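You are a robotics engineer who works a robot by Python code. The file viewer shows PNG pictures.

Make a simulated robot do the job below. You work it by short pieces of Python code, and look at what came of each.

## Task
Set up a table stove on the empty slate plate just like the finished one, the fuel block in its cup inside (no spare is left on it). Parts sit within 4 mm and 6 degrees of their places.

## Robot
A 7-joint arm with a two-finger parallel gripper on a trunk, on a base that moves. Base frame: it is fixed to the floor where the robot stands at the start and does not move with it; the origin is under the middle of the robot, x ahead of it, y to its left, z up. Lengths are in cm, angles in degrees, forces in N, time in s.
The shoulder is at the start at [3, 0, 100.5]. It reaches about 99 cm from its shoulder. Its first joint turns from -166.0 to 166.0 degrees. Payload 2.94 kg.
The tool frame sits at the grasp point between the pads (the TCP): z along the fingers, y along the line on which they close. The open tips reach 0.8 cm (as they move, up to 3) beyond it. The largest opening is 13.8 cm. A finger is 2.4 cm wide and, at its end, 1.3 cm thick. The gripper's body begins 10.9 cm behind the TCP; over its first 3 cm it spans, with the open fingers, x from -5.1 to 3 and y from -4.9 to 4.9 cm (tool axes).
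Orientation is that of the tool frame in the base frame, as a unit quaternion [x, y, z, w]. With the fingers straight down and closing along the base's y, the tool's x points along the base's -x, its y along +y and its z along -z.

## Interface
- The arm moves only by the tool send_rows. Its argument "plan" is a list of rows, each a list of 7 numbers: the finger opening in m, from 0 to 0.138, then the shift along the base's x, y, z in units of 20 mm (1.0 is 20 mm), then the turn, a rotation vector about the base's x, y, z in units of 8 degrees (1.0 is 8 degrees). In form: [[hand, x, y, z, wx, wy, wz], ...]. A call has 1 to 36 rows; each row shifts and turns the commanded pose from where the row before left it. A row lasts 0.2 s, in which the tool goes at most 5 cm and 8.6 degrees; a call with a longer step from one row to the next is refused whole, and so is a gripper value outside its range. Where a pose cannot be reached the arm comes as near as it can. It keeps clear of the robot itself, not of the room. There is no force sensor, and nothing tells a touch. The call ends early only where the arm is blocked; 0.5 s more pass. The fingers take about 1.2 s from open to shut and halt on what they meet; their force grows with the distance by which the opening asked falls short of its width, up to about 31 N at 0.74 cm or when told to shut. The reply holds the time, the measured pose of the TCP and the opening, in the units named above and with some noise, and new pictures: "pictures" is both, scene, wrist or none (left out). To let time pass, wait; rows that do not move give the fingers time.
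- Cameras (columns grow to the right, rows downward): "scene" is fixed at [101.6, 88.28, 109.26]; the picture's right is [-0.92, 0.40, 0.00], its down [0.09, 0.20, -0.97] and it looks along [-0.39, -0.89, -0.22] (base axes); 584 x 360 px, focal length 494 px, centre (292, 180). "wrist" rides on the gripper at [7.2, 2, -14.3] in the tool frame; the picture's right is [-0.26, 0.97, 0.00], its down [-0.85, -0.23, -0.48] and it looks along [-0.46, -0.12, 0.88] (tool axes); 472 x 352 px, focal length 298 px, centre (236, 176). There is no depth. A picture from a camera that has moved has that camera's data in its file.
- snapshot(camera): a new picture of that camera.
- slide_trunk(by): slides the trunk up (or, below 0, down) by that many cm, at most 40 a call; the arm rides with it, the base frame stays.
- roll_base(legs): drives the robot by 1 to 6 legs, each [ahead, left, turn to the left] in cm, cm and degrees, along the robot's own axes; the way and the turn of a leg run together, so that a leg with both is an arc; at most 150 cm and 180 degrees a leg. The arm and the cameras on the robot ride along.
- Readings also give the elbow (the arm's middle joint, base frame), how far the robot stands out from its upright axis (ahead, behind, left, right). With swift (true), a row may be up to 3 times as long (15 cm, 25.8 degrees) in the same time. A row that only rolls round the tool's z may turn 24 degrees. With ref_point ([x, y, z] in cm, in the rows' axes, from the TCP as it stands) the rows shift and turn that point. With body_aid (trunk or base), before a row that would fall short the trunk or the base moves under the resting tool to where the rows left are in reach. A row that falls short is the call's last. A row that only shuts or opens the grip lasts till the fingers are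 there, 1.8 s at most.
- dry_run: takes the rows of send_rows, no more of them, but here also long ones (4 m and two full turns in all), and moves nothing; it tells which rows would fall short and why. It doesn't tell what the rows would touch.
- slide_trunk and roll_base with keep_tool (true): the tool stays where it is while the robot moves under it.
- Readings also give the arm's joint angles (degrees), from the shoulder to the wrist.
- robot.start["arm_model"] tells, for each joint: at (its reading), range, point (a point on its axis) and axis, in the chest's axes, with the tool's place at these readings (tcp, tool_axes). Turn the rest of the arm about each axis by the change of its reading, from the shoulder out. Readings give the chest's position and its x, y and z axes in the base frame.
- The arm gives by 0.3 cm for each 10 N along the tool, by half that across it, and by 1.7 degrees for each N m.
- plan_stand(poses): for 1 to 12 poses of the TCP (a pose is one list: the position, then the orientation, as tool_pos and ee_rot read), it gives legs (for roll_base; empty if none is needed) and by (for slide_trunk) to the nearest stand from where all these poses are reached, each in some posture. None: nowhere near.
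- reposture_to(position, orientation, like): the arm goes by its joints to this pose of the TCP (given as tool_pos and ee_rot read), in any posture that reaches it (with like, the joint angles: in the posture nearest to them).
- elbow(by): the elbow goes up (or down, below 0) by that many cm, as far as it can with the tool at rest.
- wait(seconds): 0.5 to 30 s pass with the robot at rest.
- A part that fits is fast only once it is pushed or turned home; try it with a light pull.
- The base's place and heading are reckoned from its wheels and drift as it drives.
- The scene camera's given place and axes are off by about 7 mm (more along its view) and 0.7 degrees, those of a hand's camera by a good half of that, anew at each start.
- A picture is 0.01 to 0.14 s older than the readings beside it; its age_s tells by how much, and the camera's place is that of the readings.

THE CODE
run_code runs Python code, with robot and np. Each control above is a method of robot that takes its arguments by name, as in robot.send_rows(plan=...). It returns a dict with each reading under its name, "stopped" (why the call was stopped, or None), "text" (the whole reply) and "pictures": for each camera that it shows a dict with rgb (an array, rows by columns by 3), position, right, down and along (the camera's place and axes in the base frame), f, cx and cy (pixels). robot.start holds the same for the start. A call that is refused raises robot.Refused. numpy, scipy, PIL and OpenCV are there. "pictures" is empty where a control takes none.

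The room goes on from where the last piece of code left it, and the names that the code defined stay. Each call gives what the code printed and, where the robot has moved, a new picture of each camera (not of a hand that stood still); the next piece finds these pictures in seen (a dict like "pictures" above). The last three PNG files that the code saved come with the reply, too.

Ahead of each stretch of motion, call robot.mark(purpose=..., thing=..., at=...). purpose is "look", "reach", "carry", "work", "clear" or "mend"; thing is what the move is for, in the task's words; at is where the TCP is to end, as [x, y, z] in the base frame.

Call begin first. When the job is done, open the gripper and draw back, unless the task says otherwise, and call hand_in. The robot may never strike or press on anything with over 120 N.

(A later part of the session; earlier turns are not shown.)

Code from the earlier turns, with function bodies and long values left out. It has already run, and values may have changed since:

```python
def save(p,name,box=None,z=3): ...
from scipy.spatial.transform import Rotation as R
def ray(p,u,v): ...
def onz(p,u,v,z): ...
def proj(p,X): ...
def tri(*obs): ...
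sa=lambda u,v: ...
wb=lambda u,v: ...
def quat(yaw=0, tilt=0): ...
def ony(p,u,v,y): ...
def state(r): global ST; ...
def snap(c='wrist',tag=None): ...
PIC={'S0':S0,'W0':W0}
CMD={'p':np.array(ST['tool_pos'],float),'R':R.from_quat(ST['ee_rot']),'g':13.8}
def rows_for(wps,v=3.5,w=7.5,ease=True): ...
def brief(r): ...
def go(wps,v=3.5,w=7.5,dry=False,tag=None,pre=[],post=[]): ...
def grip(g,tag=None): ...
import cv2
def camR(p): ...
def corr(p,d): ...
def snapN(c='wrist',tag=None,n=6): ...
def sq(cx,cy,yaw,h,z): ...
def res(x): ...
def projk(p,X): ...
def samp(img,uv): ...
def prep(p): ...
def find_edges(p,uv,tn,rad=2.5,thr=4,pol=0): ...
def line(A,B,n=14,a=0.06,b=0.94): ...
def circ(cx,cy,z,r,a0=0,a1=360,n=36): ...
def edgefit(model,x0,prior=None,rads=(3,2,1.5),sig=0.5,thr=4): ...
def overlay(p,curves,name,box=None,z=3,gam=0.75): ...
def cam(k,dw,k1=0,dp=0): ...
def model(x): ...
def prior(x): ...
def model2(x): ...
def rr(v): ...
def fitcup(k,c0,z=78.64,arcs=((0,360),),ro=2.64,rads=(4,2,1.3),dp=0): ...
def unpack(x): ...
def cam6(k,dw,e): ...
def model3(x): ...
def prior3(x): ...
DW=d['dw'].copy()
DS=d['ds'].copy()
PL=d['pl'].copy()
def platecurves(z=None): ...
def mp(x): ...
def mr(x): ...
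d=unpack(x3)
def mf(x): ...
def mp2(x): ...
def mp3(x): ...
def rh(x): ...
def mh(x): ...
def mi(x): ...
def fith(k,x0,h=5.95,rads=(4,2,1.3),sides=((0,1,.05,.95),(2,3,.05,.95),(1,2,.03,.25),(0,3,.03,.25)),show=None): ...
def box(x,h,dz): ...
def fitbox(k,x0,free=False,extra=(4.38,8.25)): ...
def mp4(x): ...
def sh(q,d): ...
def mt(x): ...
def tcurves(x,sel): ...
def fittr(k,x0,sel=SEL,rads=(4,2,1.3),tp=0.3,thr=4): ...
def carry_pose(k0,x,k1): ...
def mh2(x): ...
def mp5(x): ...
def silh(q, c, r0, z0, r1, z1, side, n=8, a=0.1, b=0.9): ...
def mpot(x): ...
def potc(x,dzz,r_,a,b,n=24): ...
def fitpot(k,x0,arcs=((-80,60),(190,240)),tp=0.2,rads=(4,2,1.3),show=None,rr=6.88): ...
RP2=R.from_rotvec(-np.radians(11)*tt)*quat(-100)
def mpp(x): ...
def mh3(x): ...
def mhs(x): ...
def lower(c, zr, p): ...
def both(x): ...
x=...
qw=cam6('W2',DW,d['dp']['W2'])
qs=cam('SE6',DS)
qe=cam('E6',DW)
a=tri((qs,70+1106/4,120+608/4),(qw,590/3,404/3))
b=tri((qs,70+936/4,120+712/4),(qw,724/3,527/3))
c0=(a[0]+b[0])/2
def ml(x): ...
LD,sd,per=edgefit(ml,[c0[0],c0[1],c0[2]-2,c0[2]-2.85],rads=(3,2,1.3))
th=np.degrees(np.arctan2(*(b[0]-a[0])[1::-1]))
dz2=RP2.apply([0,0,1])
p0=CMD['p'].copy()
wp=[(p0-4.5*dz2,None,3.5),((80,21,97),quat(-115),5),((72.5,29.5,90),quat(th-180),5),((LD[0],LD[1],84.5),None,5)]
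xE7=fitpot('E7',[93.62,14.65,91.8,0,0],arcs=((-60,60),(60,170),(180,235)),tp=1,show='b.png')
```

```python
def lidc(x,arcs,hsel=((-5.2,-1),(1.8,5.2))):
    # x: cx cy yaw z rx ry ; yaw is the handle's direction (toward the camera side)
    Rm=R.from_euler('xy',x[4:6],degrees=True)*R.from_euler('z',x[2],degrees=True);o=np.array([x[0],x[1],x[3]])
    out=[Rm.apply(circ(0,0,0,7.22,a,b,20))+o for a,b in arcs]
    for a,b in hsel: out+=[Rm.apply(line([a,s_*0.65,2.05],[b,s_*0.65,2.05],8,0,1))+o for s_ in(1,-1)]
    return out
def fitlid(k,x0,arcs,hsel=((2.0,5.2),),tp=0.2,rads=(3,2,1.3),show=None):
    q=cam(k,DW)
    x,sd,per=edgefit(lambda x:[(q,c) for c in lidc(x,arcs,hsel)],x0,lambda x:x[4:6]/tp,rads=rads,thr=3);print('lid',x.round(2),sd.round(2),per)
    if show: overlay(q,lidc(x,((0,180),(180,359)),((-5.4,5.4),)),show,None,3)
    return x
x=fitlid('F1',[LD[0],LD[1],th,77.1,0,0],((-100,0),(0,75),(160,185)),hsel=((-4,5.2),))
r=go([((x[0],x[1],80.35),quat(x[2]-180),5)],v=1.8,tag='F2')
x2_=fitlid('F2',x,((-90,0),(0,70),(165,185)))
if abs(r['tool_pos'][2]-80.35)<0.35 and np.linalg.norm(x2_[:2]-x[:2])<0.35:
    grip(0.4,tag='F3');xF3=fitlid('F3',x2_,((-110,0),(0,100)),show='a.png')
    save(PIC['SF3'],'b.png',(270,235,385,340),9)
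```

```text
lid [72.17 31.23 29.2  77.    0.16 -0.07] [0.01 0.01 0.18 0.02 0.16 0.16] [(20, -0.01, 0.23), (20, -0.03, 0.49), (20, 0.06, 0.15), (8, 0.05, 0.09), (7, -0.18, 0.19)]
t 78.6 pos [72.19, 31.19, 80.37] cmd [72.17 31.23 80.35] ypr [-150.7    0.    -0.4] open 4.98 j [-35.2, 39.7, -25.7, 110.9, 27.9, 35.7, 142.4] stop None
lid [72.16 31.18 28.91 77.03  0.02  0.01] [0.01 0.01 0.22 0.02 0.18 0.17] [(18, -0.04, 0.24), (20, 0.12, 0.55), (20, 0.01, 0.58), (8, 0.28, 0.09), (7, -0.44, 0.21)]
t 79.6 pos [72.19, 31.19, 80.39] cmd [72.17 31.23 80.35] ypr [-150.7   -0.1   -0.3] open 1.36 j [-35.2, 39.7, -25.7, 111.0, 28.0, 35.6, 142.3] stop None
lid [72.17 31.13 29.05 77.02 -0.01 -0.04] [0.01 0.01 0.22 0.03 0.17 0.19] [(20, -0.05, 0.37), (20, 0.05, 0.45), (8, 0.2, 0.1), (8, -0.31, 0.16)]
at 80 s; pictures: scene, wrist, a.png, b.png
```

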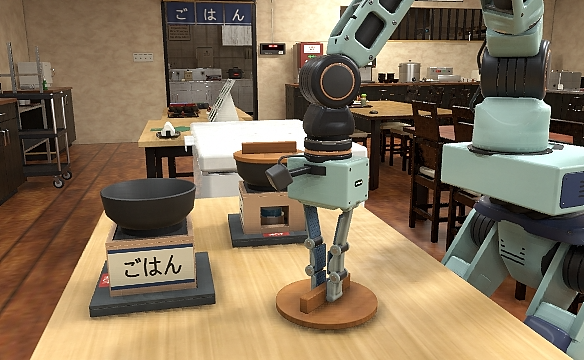

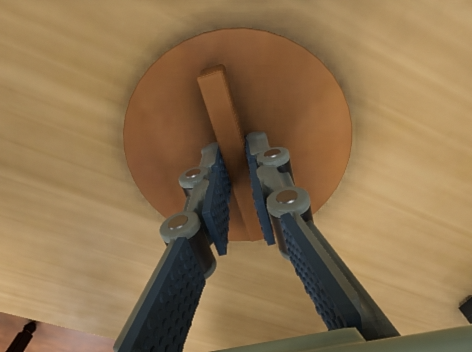

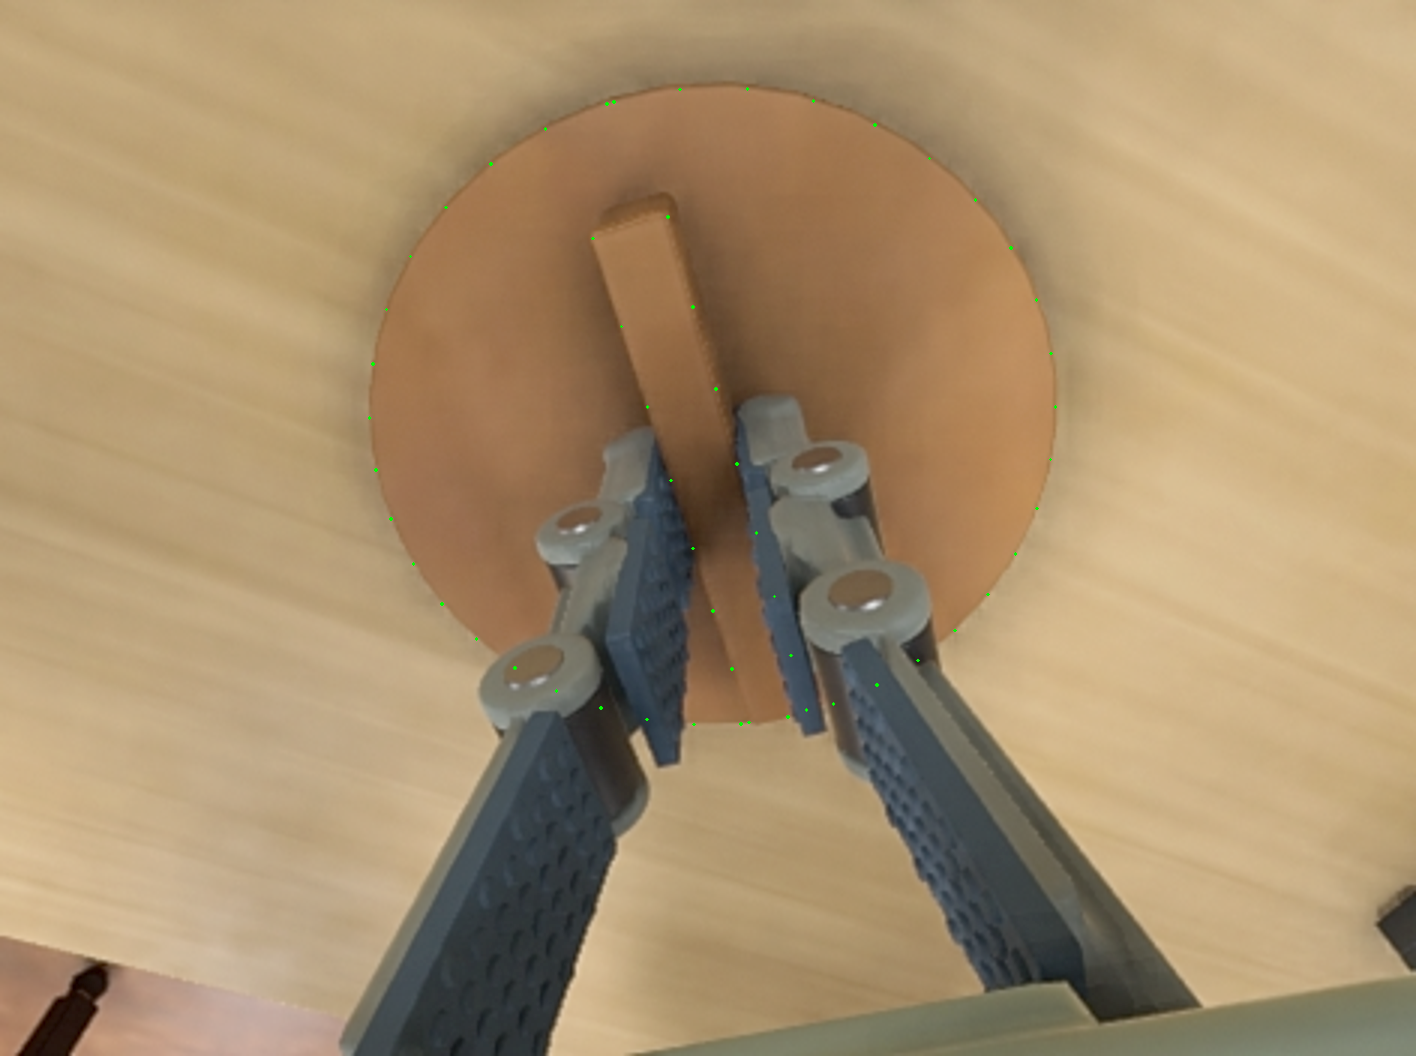

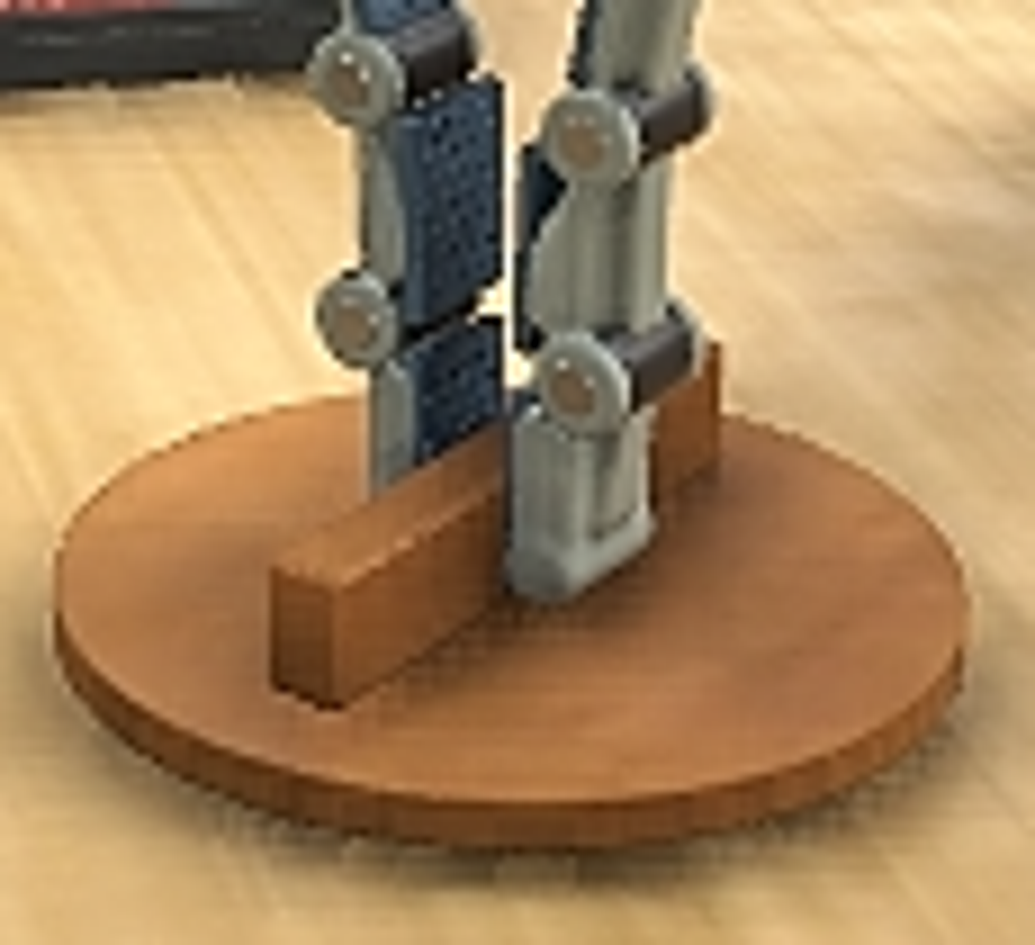

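```python
robot.mark(purpose='carry',thing='lid',at=[93.55,14.65,95.9])
go([((72.4,31,86),None,None),((75,29,95),quat(-137),None),((81,24,99.2),quat(-120),None),((91.5,16.2,99.2),quat(-100),None),((93.55,14.65,97.1),quat(-99.7),None)],v=3.2,w=6,tag='F4')
xc=carry_pose('F3',xF3,'F4');print('carried',xc.round(2))
xF4=fitlid('F4',[xc[0],xc[1],xc[2],xc[3],0,0],((-110,0),(0,100)),tp=1,rads=(2,1.3),show='a.png')
save(PIC['SF4'],'b.png',(85,135,225,270),8)
```

```text
t 83.2 pos [93.56, 14.66, 97.08] cmd [93.55 14.65 97.1 ] ypr [-99.8   0.2  -0.1] open 1.36 j [-4.0, 54.8, -21.5, 46.8, 17.5, 81.0, 88.2] stop None
carried [93.66 14.49 80.07 93.78  0.44  0.07]
lid [93.71 14.55 80.67 93.79 -0.13  0.33] [0.01 0.01 0.3  0.02 0.53 0.29] [(18, -0.01, 0.19), (20, 0.05, 0.24), (8, 0.2, 0.16), (6, -0.28, 0.25)]
at 83 s; pictures: scene, wrist, a.png, b.png
```

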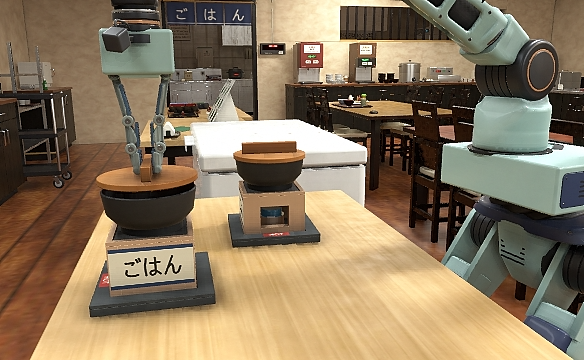

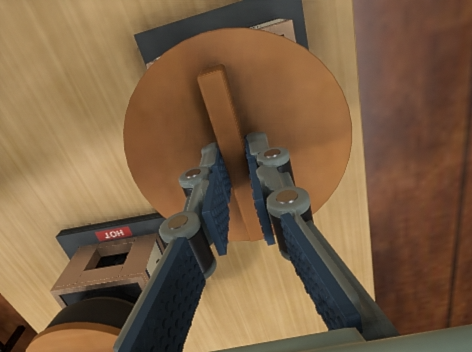

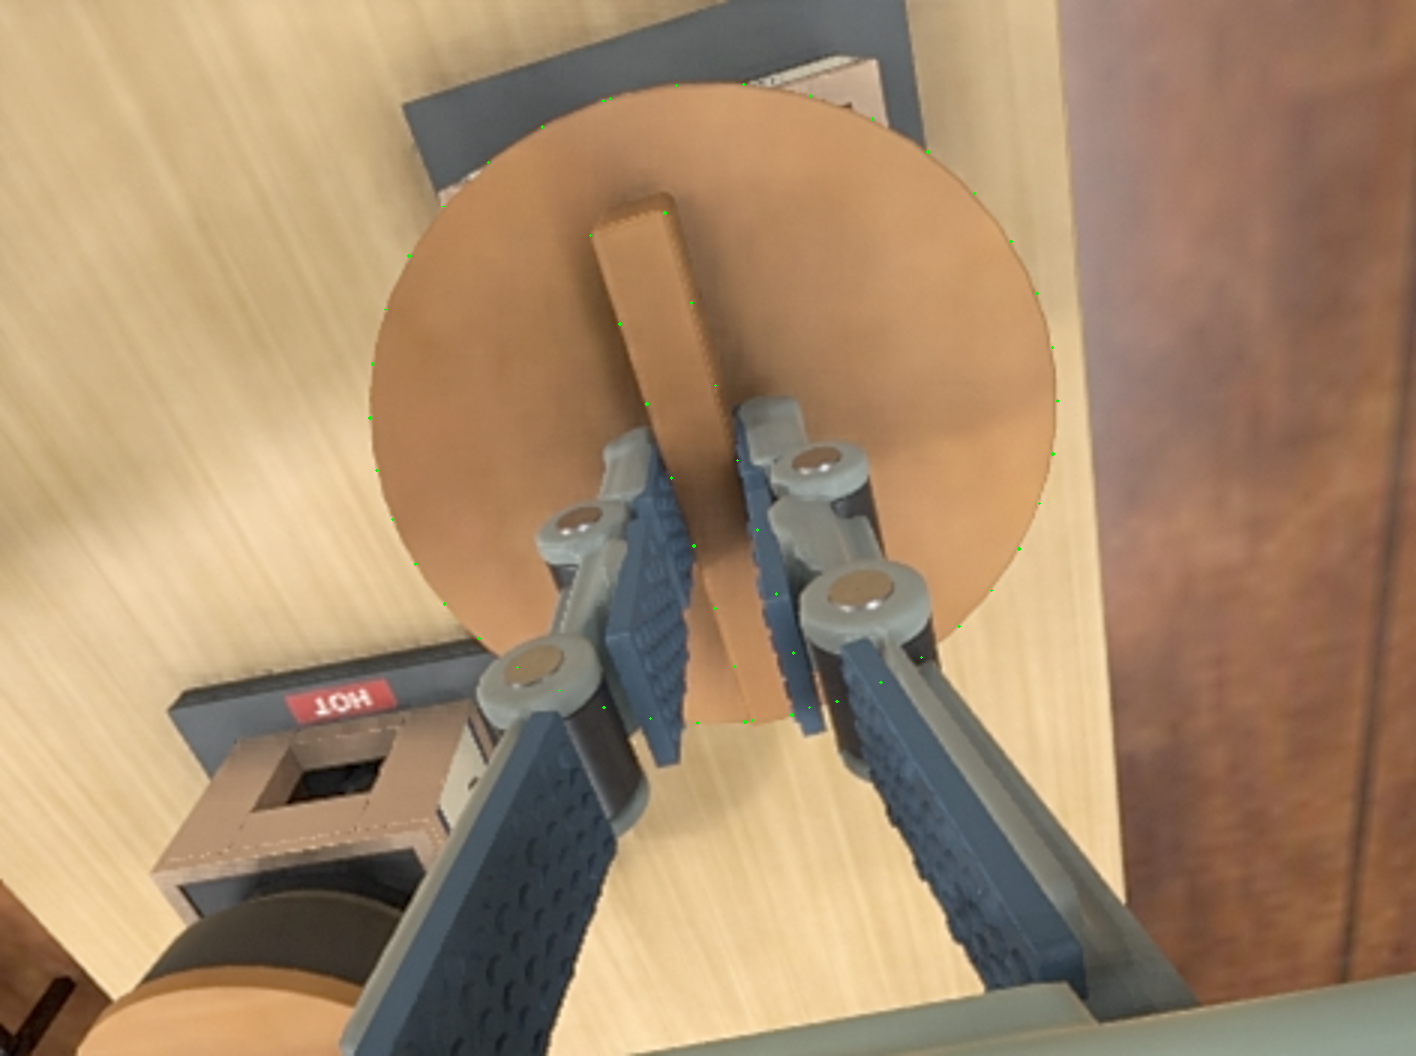

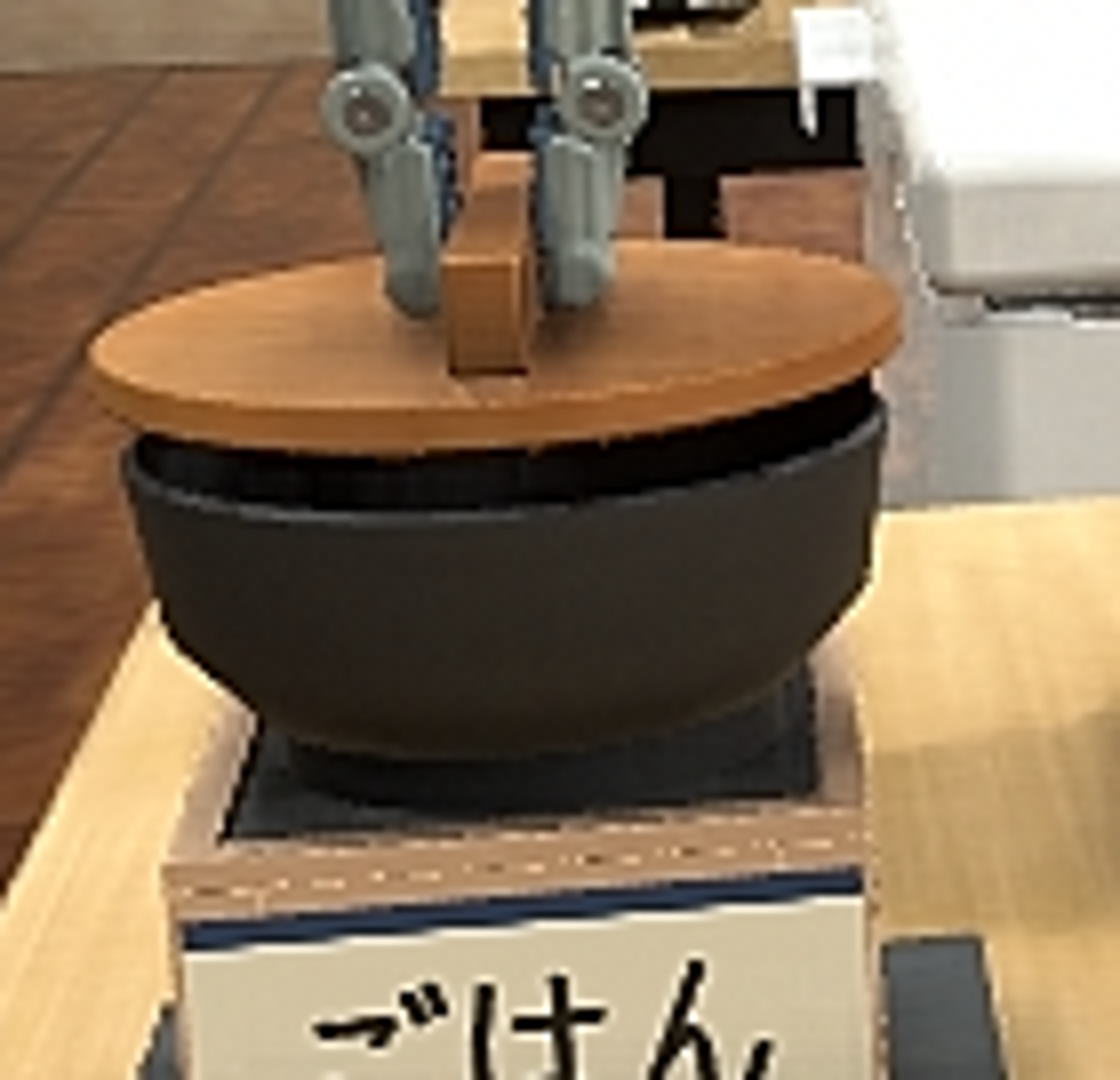

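```python
q=cam('F4',DW);qs=cam('SF4',DS)
def mp6(x):
    O=sq(x[0],x[1],x[2],PL[3],x[3]);return [(q,line(O[1],O[2],14,.03,.6)),(q,line(O[1],O[0],8,.02,.17)),(q,line(O[2],O[3],8,.14,.38))]
xp,sd,per=edgefit(mp6,[93.68,14.6,-9.95,77.85],lambda x:np.array([(x[3]-77.85)/.1]),rads=(3,1.3));print('plate F4',xp.round(2),sd.round(2),per)
qq=q;q=cam('E7',DW)
def mp7(x):
    O=sq(x[0],x[1],x[2],PL[3],x[3]);return [(q,line(O[1],O[2],12,.03,.4)),(q,line(O[1],O[0],14,.02,.95)),(q,line(O[0],O[3],6,.02,.15))]
xp7,sd,per=edgefit(mp7,[93.6,14.6,-9.95,77.85],lambda x:np.array([(x[3]-77.85)/.1]),rads=(3,1.3));print('plate E7',xp7.round(2),sd.round(2),per,'pot',xE7.round(2))
q=qq
def msc(x):
    m=[(qs,circ(x[0],14.6,x[1],7.22,-40,-5,10)),(qs,circ(x[0],14.6,x[1],7.22,-185,-130,10)),(qs,circ(x[0],14.6,x[1]-x[2],7.22,10,150,20)),(qs,circ(x[0],14.6,x[1],7.22,20,70,10))]
    for s_ in(1,-1): m+=[(qs,silh(qs,np.array([x[3],14.6]),6.88,x[4],6.36,x[4]-3.17,s_,8,.15,.9)),(qs,silh(qs,np.array([x[3],14.6]),6.36,x[4]-3.17,5.0,x[4]-4.8,s_,8,.15,.7))]
    return m
x,sd,per=edgefit(msc,[93.7,93.7,0.8,93.62,91.7],rads=(2,1.3));print('scene lid x,z,th, pot x,z',x.round(2),sd.round(2),per)
```

```text
plate F4 [93.62 14.61 -9.89 77.79] [0.02 0.01 0.21 0.05] [(14, -0.01, 0.05), (8, 0.08, 0.12), (8, -0.05, 0.09)]
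plate E7 [93.47 14.57 -9.96 77.8 ] [0.02 0.02 0.16 0.05] [(11, -0.03, 0.06), (14, 0.0, 0.1), (6, 0.05, 0.02)] pot [93.58 14.57 91.7  -0.23 -0.02]
scene lid x,z,th, pot x,z [93.65 93.78  0.73 93.67 91.7 ] [0.03 0.02 0.03 0.02 0.03] [(10, 0.16, 0.12), (10, -0.32, 0.32), (20, 0.03, 0.39), (10, 0.0, 0.15), (8, -0.04, 0.16), (8, 0.05, 0.06), (8, -0.06, 0.07), (8, 0.01, 0.07)]
at 83 s; pictures: none, as the robot has not moved
```

```python
go([((93.56,14.72,96.6),None,None),((93.56,14.72,95.68),None,None)],v=0.5,tag='F5')
xF5=fitlid('F5',[93.68,14.62,80.3,92.5,0,0],((-110,0),(0,100)),tp=1,rads=(3,2,1.3))
q=cam('F5',DW);qs=cam('SF5',DS)
xp,sd,per=edgefit(mp6,[93.68,14.6,-9.95,77.85],lambda x:np.array([(x[3]-77.85)/.1]),rads=(3,1.3));print('plate',xp.round(2),per)
x,sd,per=edgefit(msc,[93.65,92.5,0.76,93.65,91.7],rads=(2,1.3));print('scene lid x,z,th, pot x,z',x.round(2),per)
save(PIC['SF5'],'b.png',(85,130,325,300),6)
```

```text
t 84.3 pos [93.65, 14.64, 95.85] cmd [93.56 14.72 95.68] ypr [-100.     0.1   -0.1] open 1.36 j [-4.2, 55.2, -21.4, 48.2, 17.6, 79.1, 88.1] stop None
lid [93.72 14.53 80.7  92.68 -0.12  0.22] [0.01 0.01 0.3  0.02 0.53 0.29] [(20, 0.0, 0.23), (20, 0.03, 0.27), (8, 0.35, 0.21), (7, -0.21, 0.18)]
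plate [93.57 14.61 -9.95 77.89] [(14, -0.0, 0.05), (8, -0.06, 0.06), (8, 0.01, 0.23)]
scene lid x,z,th, pot x,z [93.72 92.55  0.72 93.68 91.7 ] [(10, 0.03, 0.12), (10, -0.13, 0.36), (19, 0.01, 0.26), (10, -0.06, 0.1), (8, -0.05, 0.15), (8, 0.04, 0.05), (8, -0.08, 0.1), (8, 0.01, 0.08)]
at 84 s; pictures: scene, wrist, b.png
```

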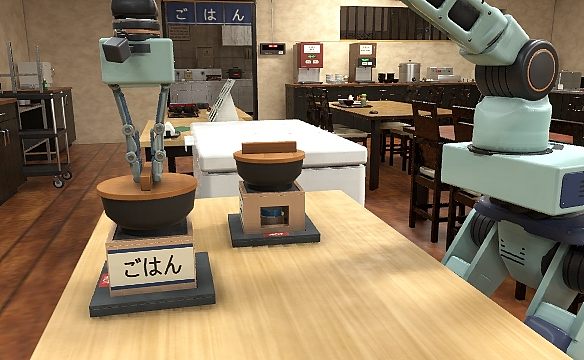

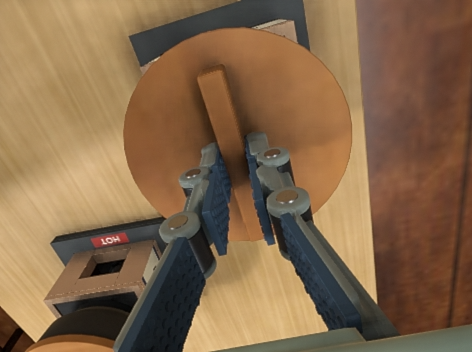

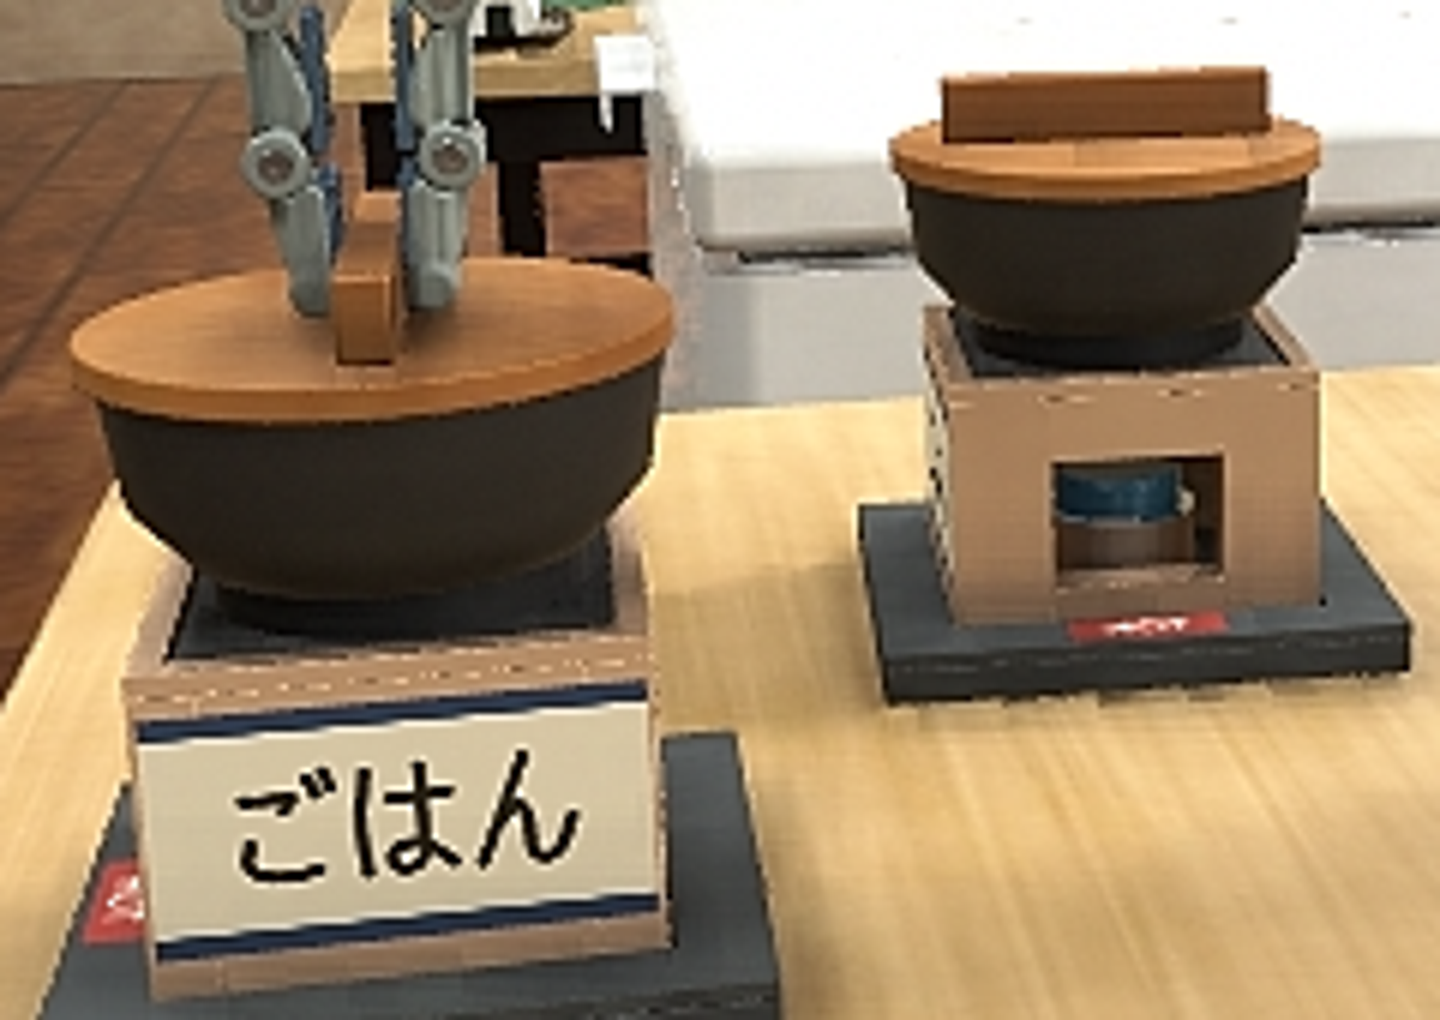

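```python
robot.mark(purpose='clear',thing='lid',at=[83,17,106])
go([((93.4,14.72,100),None,6),((90,15.5,103.5),None,8),((83,17,106),None,10)],v=3,pre=[[0.05,0,0,0,0,0,0]],tag='G1')
q=cam('G1',DW);qs=cam('SG1',DS)
def lidscene(c,z,arcs,t=0.74):
    return [(qs,circ(c[0],c[1],z,7.22,a,b,10)) for a,b in arcs]+[(qs,circ(c[0],c[1],z-t,7.22,10,140,20))]
def fin(x):
    m=lidscene((x[0],14.6),x[1],((-40,-5),(-185,-130)))+lidscene((x[2],-2.72),x[3],((-40,-22),(-200,-185)))
    for cx,cy,z in((x[4],14.6,x[5]),(x[6],-2.72,x[7])):
        for s_ in(1,-1): m+=[(qs,silh(qs,np.array([cx,cy]),6.88,z,6.36,z-3.17,s_,8,.25,.9)),(qs,silh(qs,np.array([cx,cy]),6.36,z-3.17,5.0,z-4.8,s_,8,.15,.7))]
    return m
x,sd,per=edgefit(fin,[93.7,92.55,68.02,92.6,93.66,91.7,68,91.7],rads=(2,1.3));print('new lid x,z | ref lid x,z | new pot | ref pot',x.round(2),sd.round(2))
overlay(q,platecurves()[:4]+lidc([93.66,14.62,80.3,92.55,0,0],((0,180),(180,359)),((-5.4,5.4),)),'a.png',None,3)
save(PIC['SG1'],'b.png',(80,130,330,325),5.5)
```

```text
t 87.0 pos [82.97, 17.04, 105.97] cmd [ 83.  17. 106.] ypr [-99.4   0.2   0.1] open 9.99 j [-12.4, 30.7, -23.8, 74.8, 12.2, 77.1, 88.3] stop None
new lid x,z | ref lid x,z | new pot | ref pot [93.53 92.54 67.97 92.5  93.67 91.7  67.99 91.71] [0.03 0.01 0.04 0.02 0.02 0.03 0.02 0.04]
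at 87 s; pictures: scene, wrist, a.png, b.png
```

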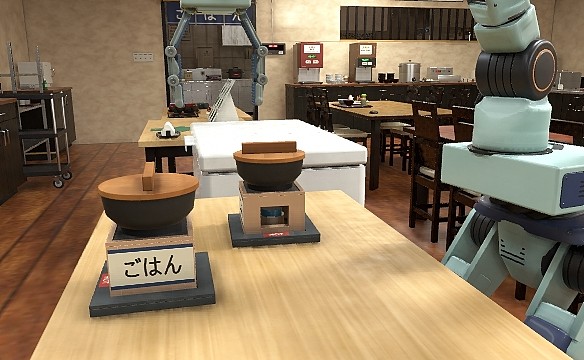

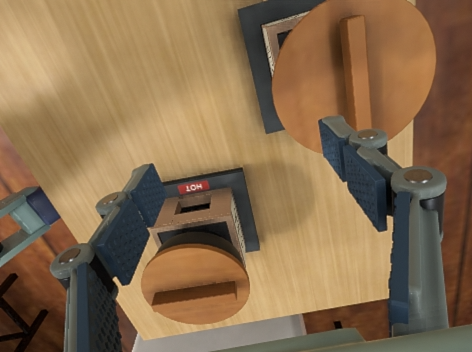

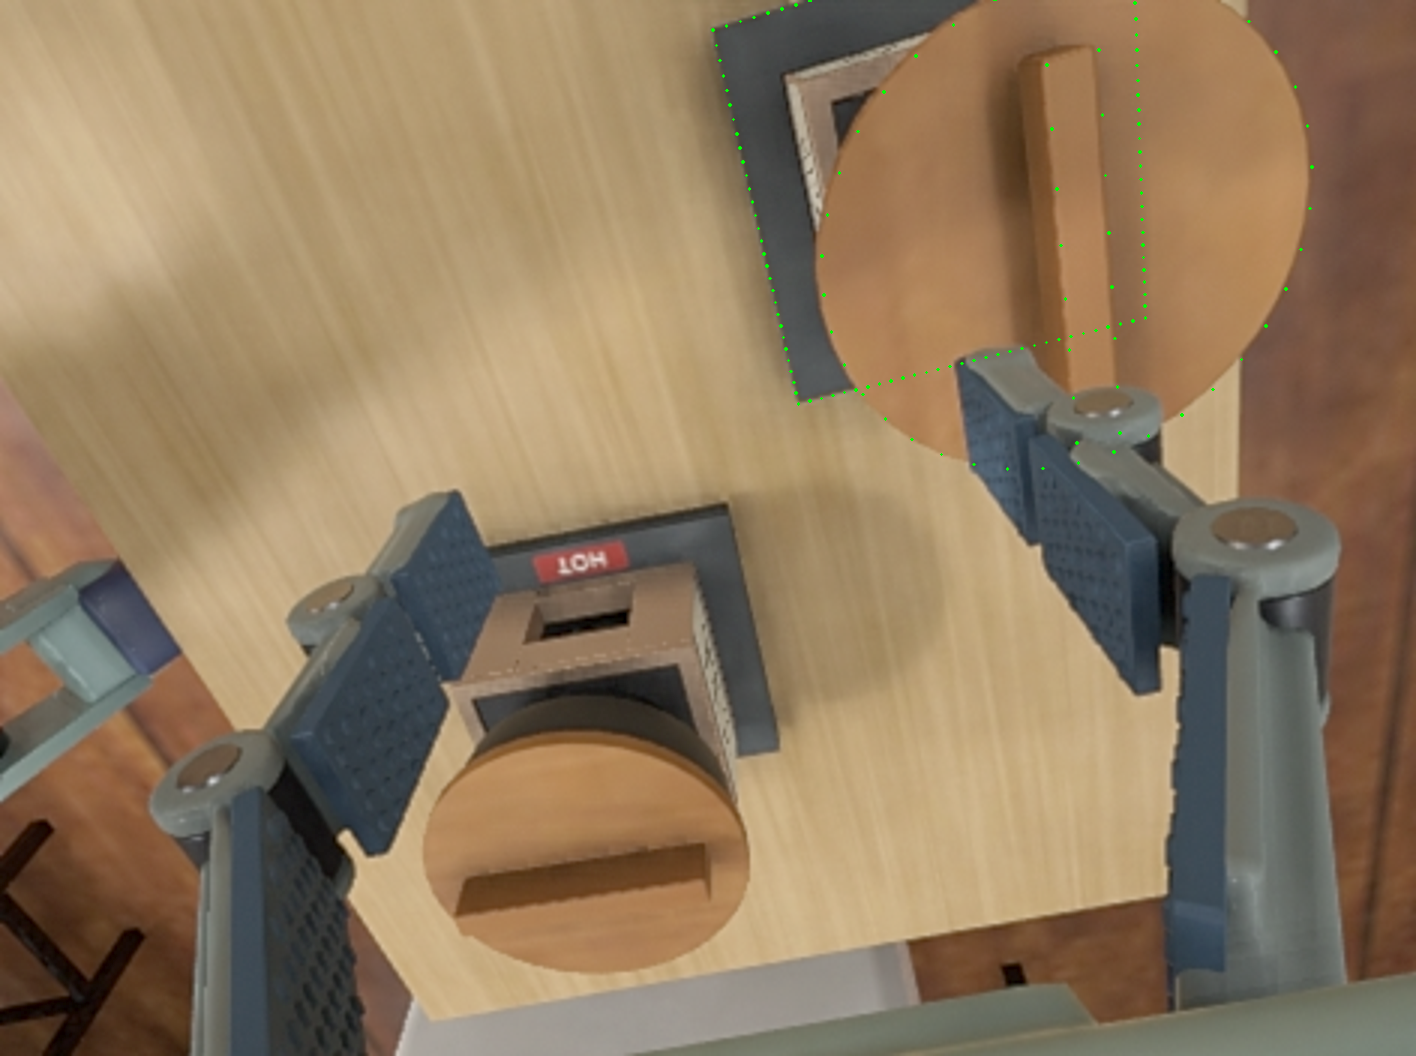

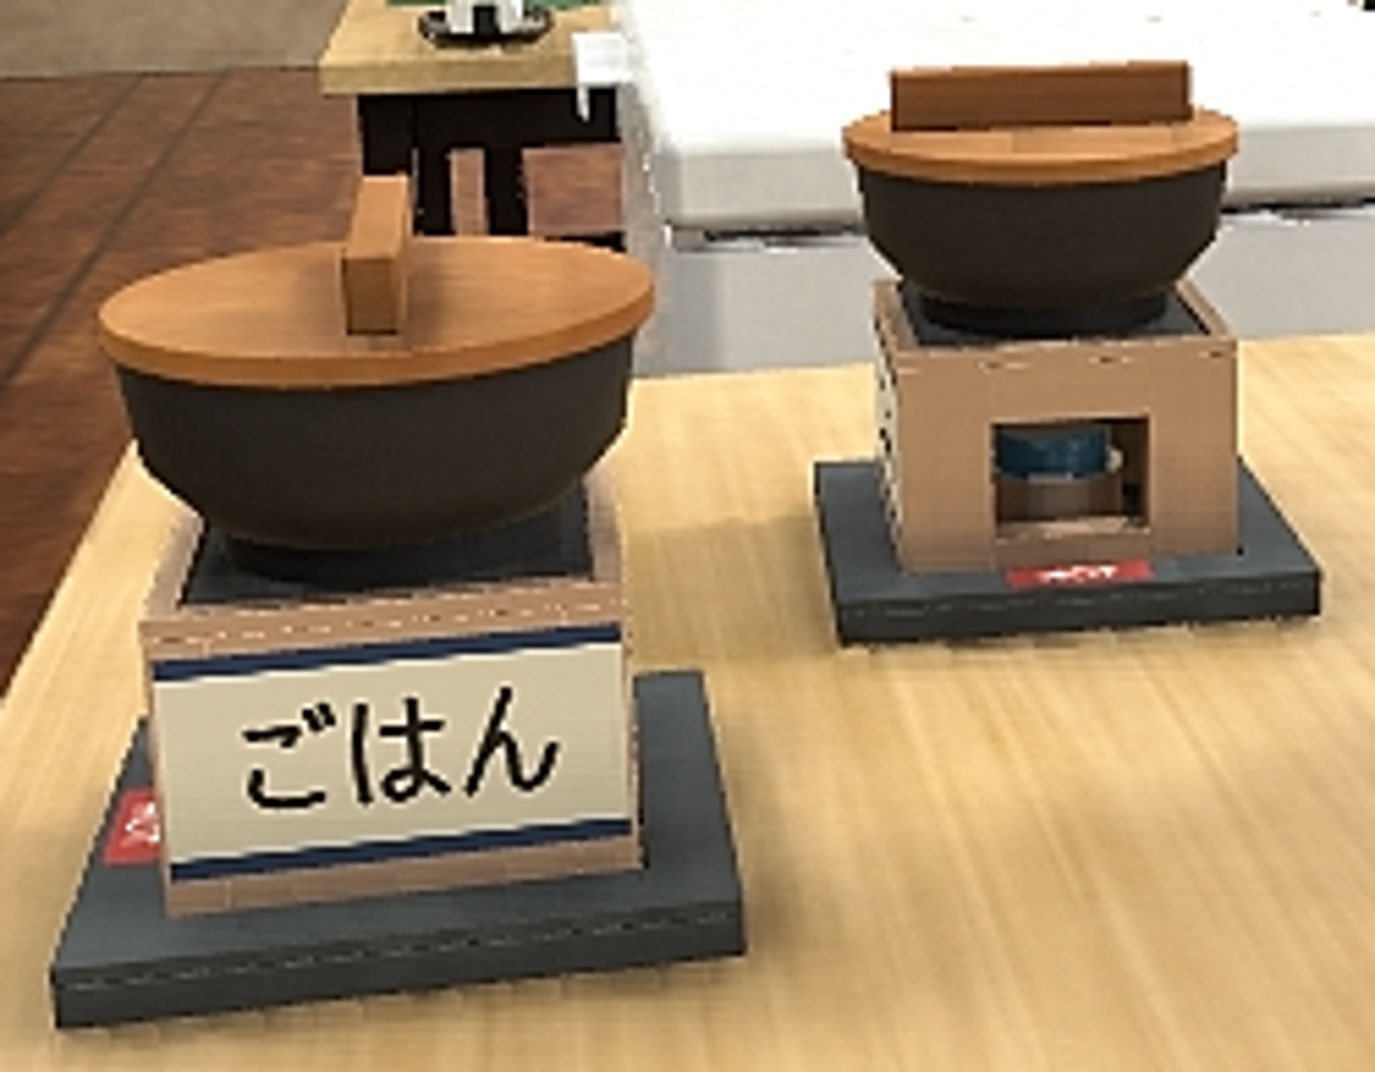

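```python
q=cam('G1',DW)
xl=fitlid('G1',[93.55,14.6,81,92.55,0,0],((-140,-30),(80,160)),hsel=((-3,5.2),),tp=2,rads=(3,2,1.3))
def mp8(x):
    O=sq(x[0],x[1],x[2],PL[3],x[3]);return [(q,line(O[1],O[2],6,.02,.15)),(q,line(O[1],O[0],14,.02,.95)),(q,line(O[0],O[3],5,.02,.13))]
xp,sd,per=edgefit(mp8,[93.6,14.6,-9.95,77.85],lambda x:np.array([(x[3]-77.85)/.1]),rads=(3,1.3));print('plate',xp.round(2),per)
print('lid offset cm',(xl[:2]-xp[:2]).round(2),'handle vs HOT side deg',round(xl[2]-90-xp[2],1))
a=PIC['S0']['rgb'][135:252,225:325].astype(float);b=PIC['SG1']['rgb'][135:252,225:325].astype(float)
print('ref stove shift px',cv2.phaseCorrelate(a.mean(2),b.mean(2)))
```

```text
lid [93.58 14.78 80.49 92.54 -1.13  0.48] [0.01 0.06 0.4  0.05 0.89 0.33] [(16, -0.01, 0.12), (18, -0.02, 0.27), (8, -0.19, 0.15), (8, 0.11, 0.1)]
plate [93.58 14.73 -9.95 77.83] [(6, -0.03, 0.04), (14, -0.0, 0.11), (5, 0.03, 0.03)]
lid offset cm [0.   0.05] handle vs HOT side deg 0.4
ref stove shift px ((-0.024002270876628984, 0.06687750160838135), 0.6842094979879138)
at 87 s; pictures: none, as the robot has not moved
```

Request:
hand_in()

```text
Handed in.
```

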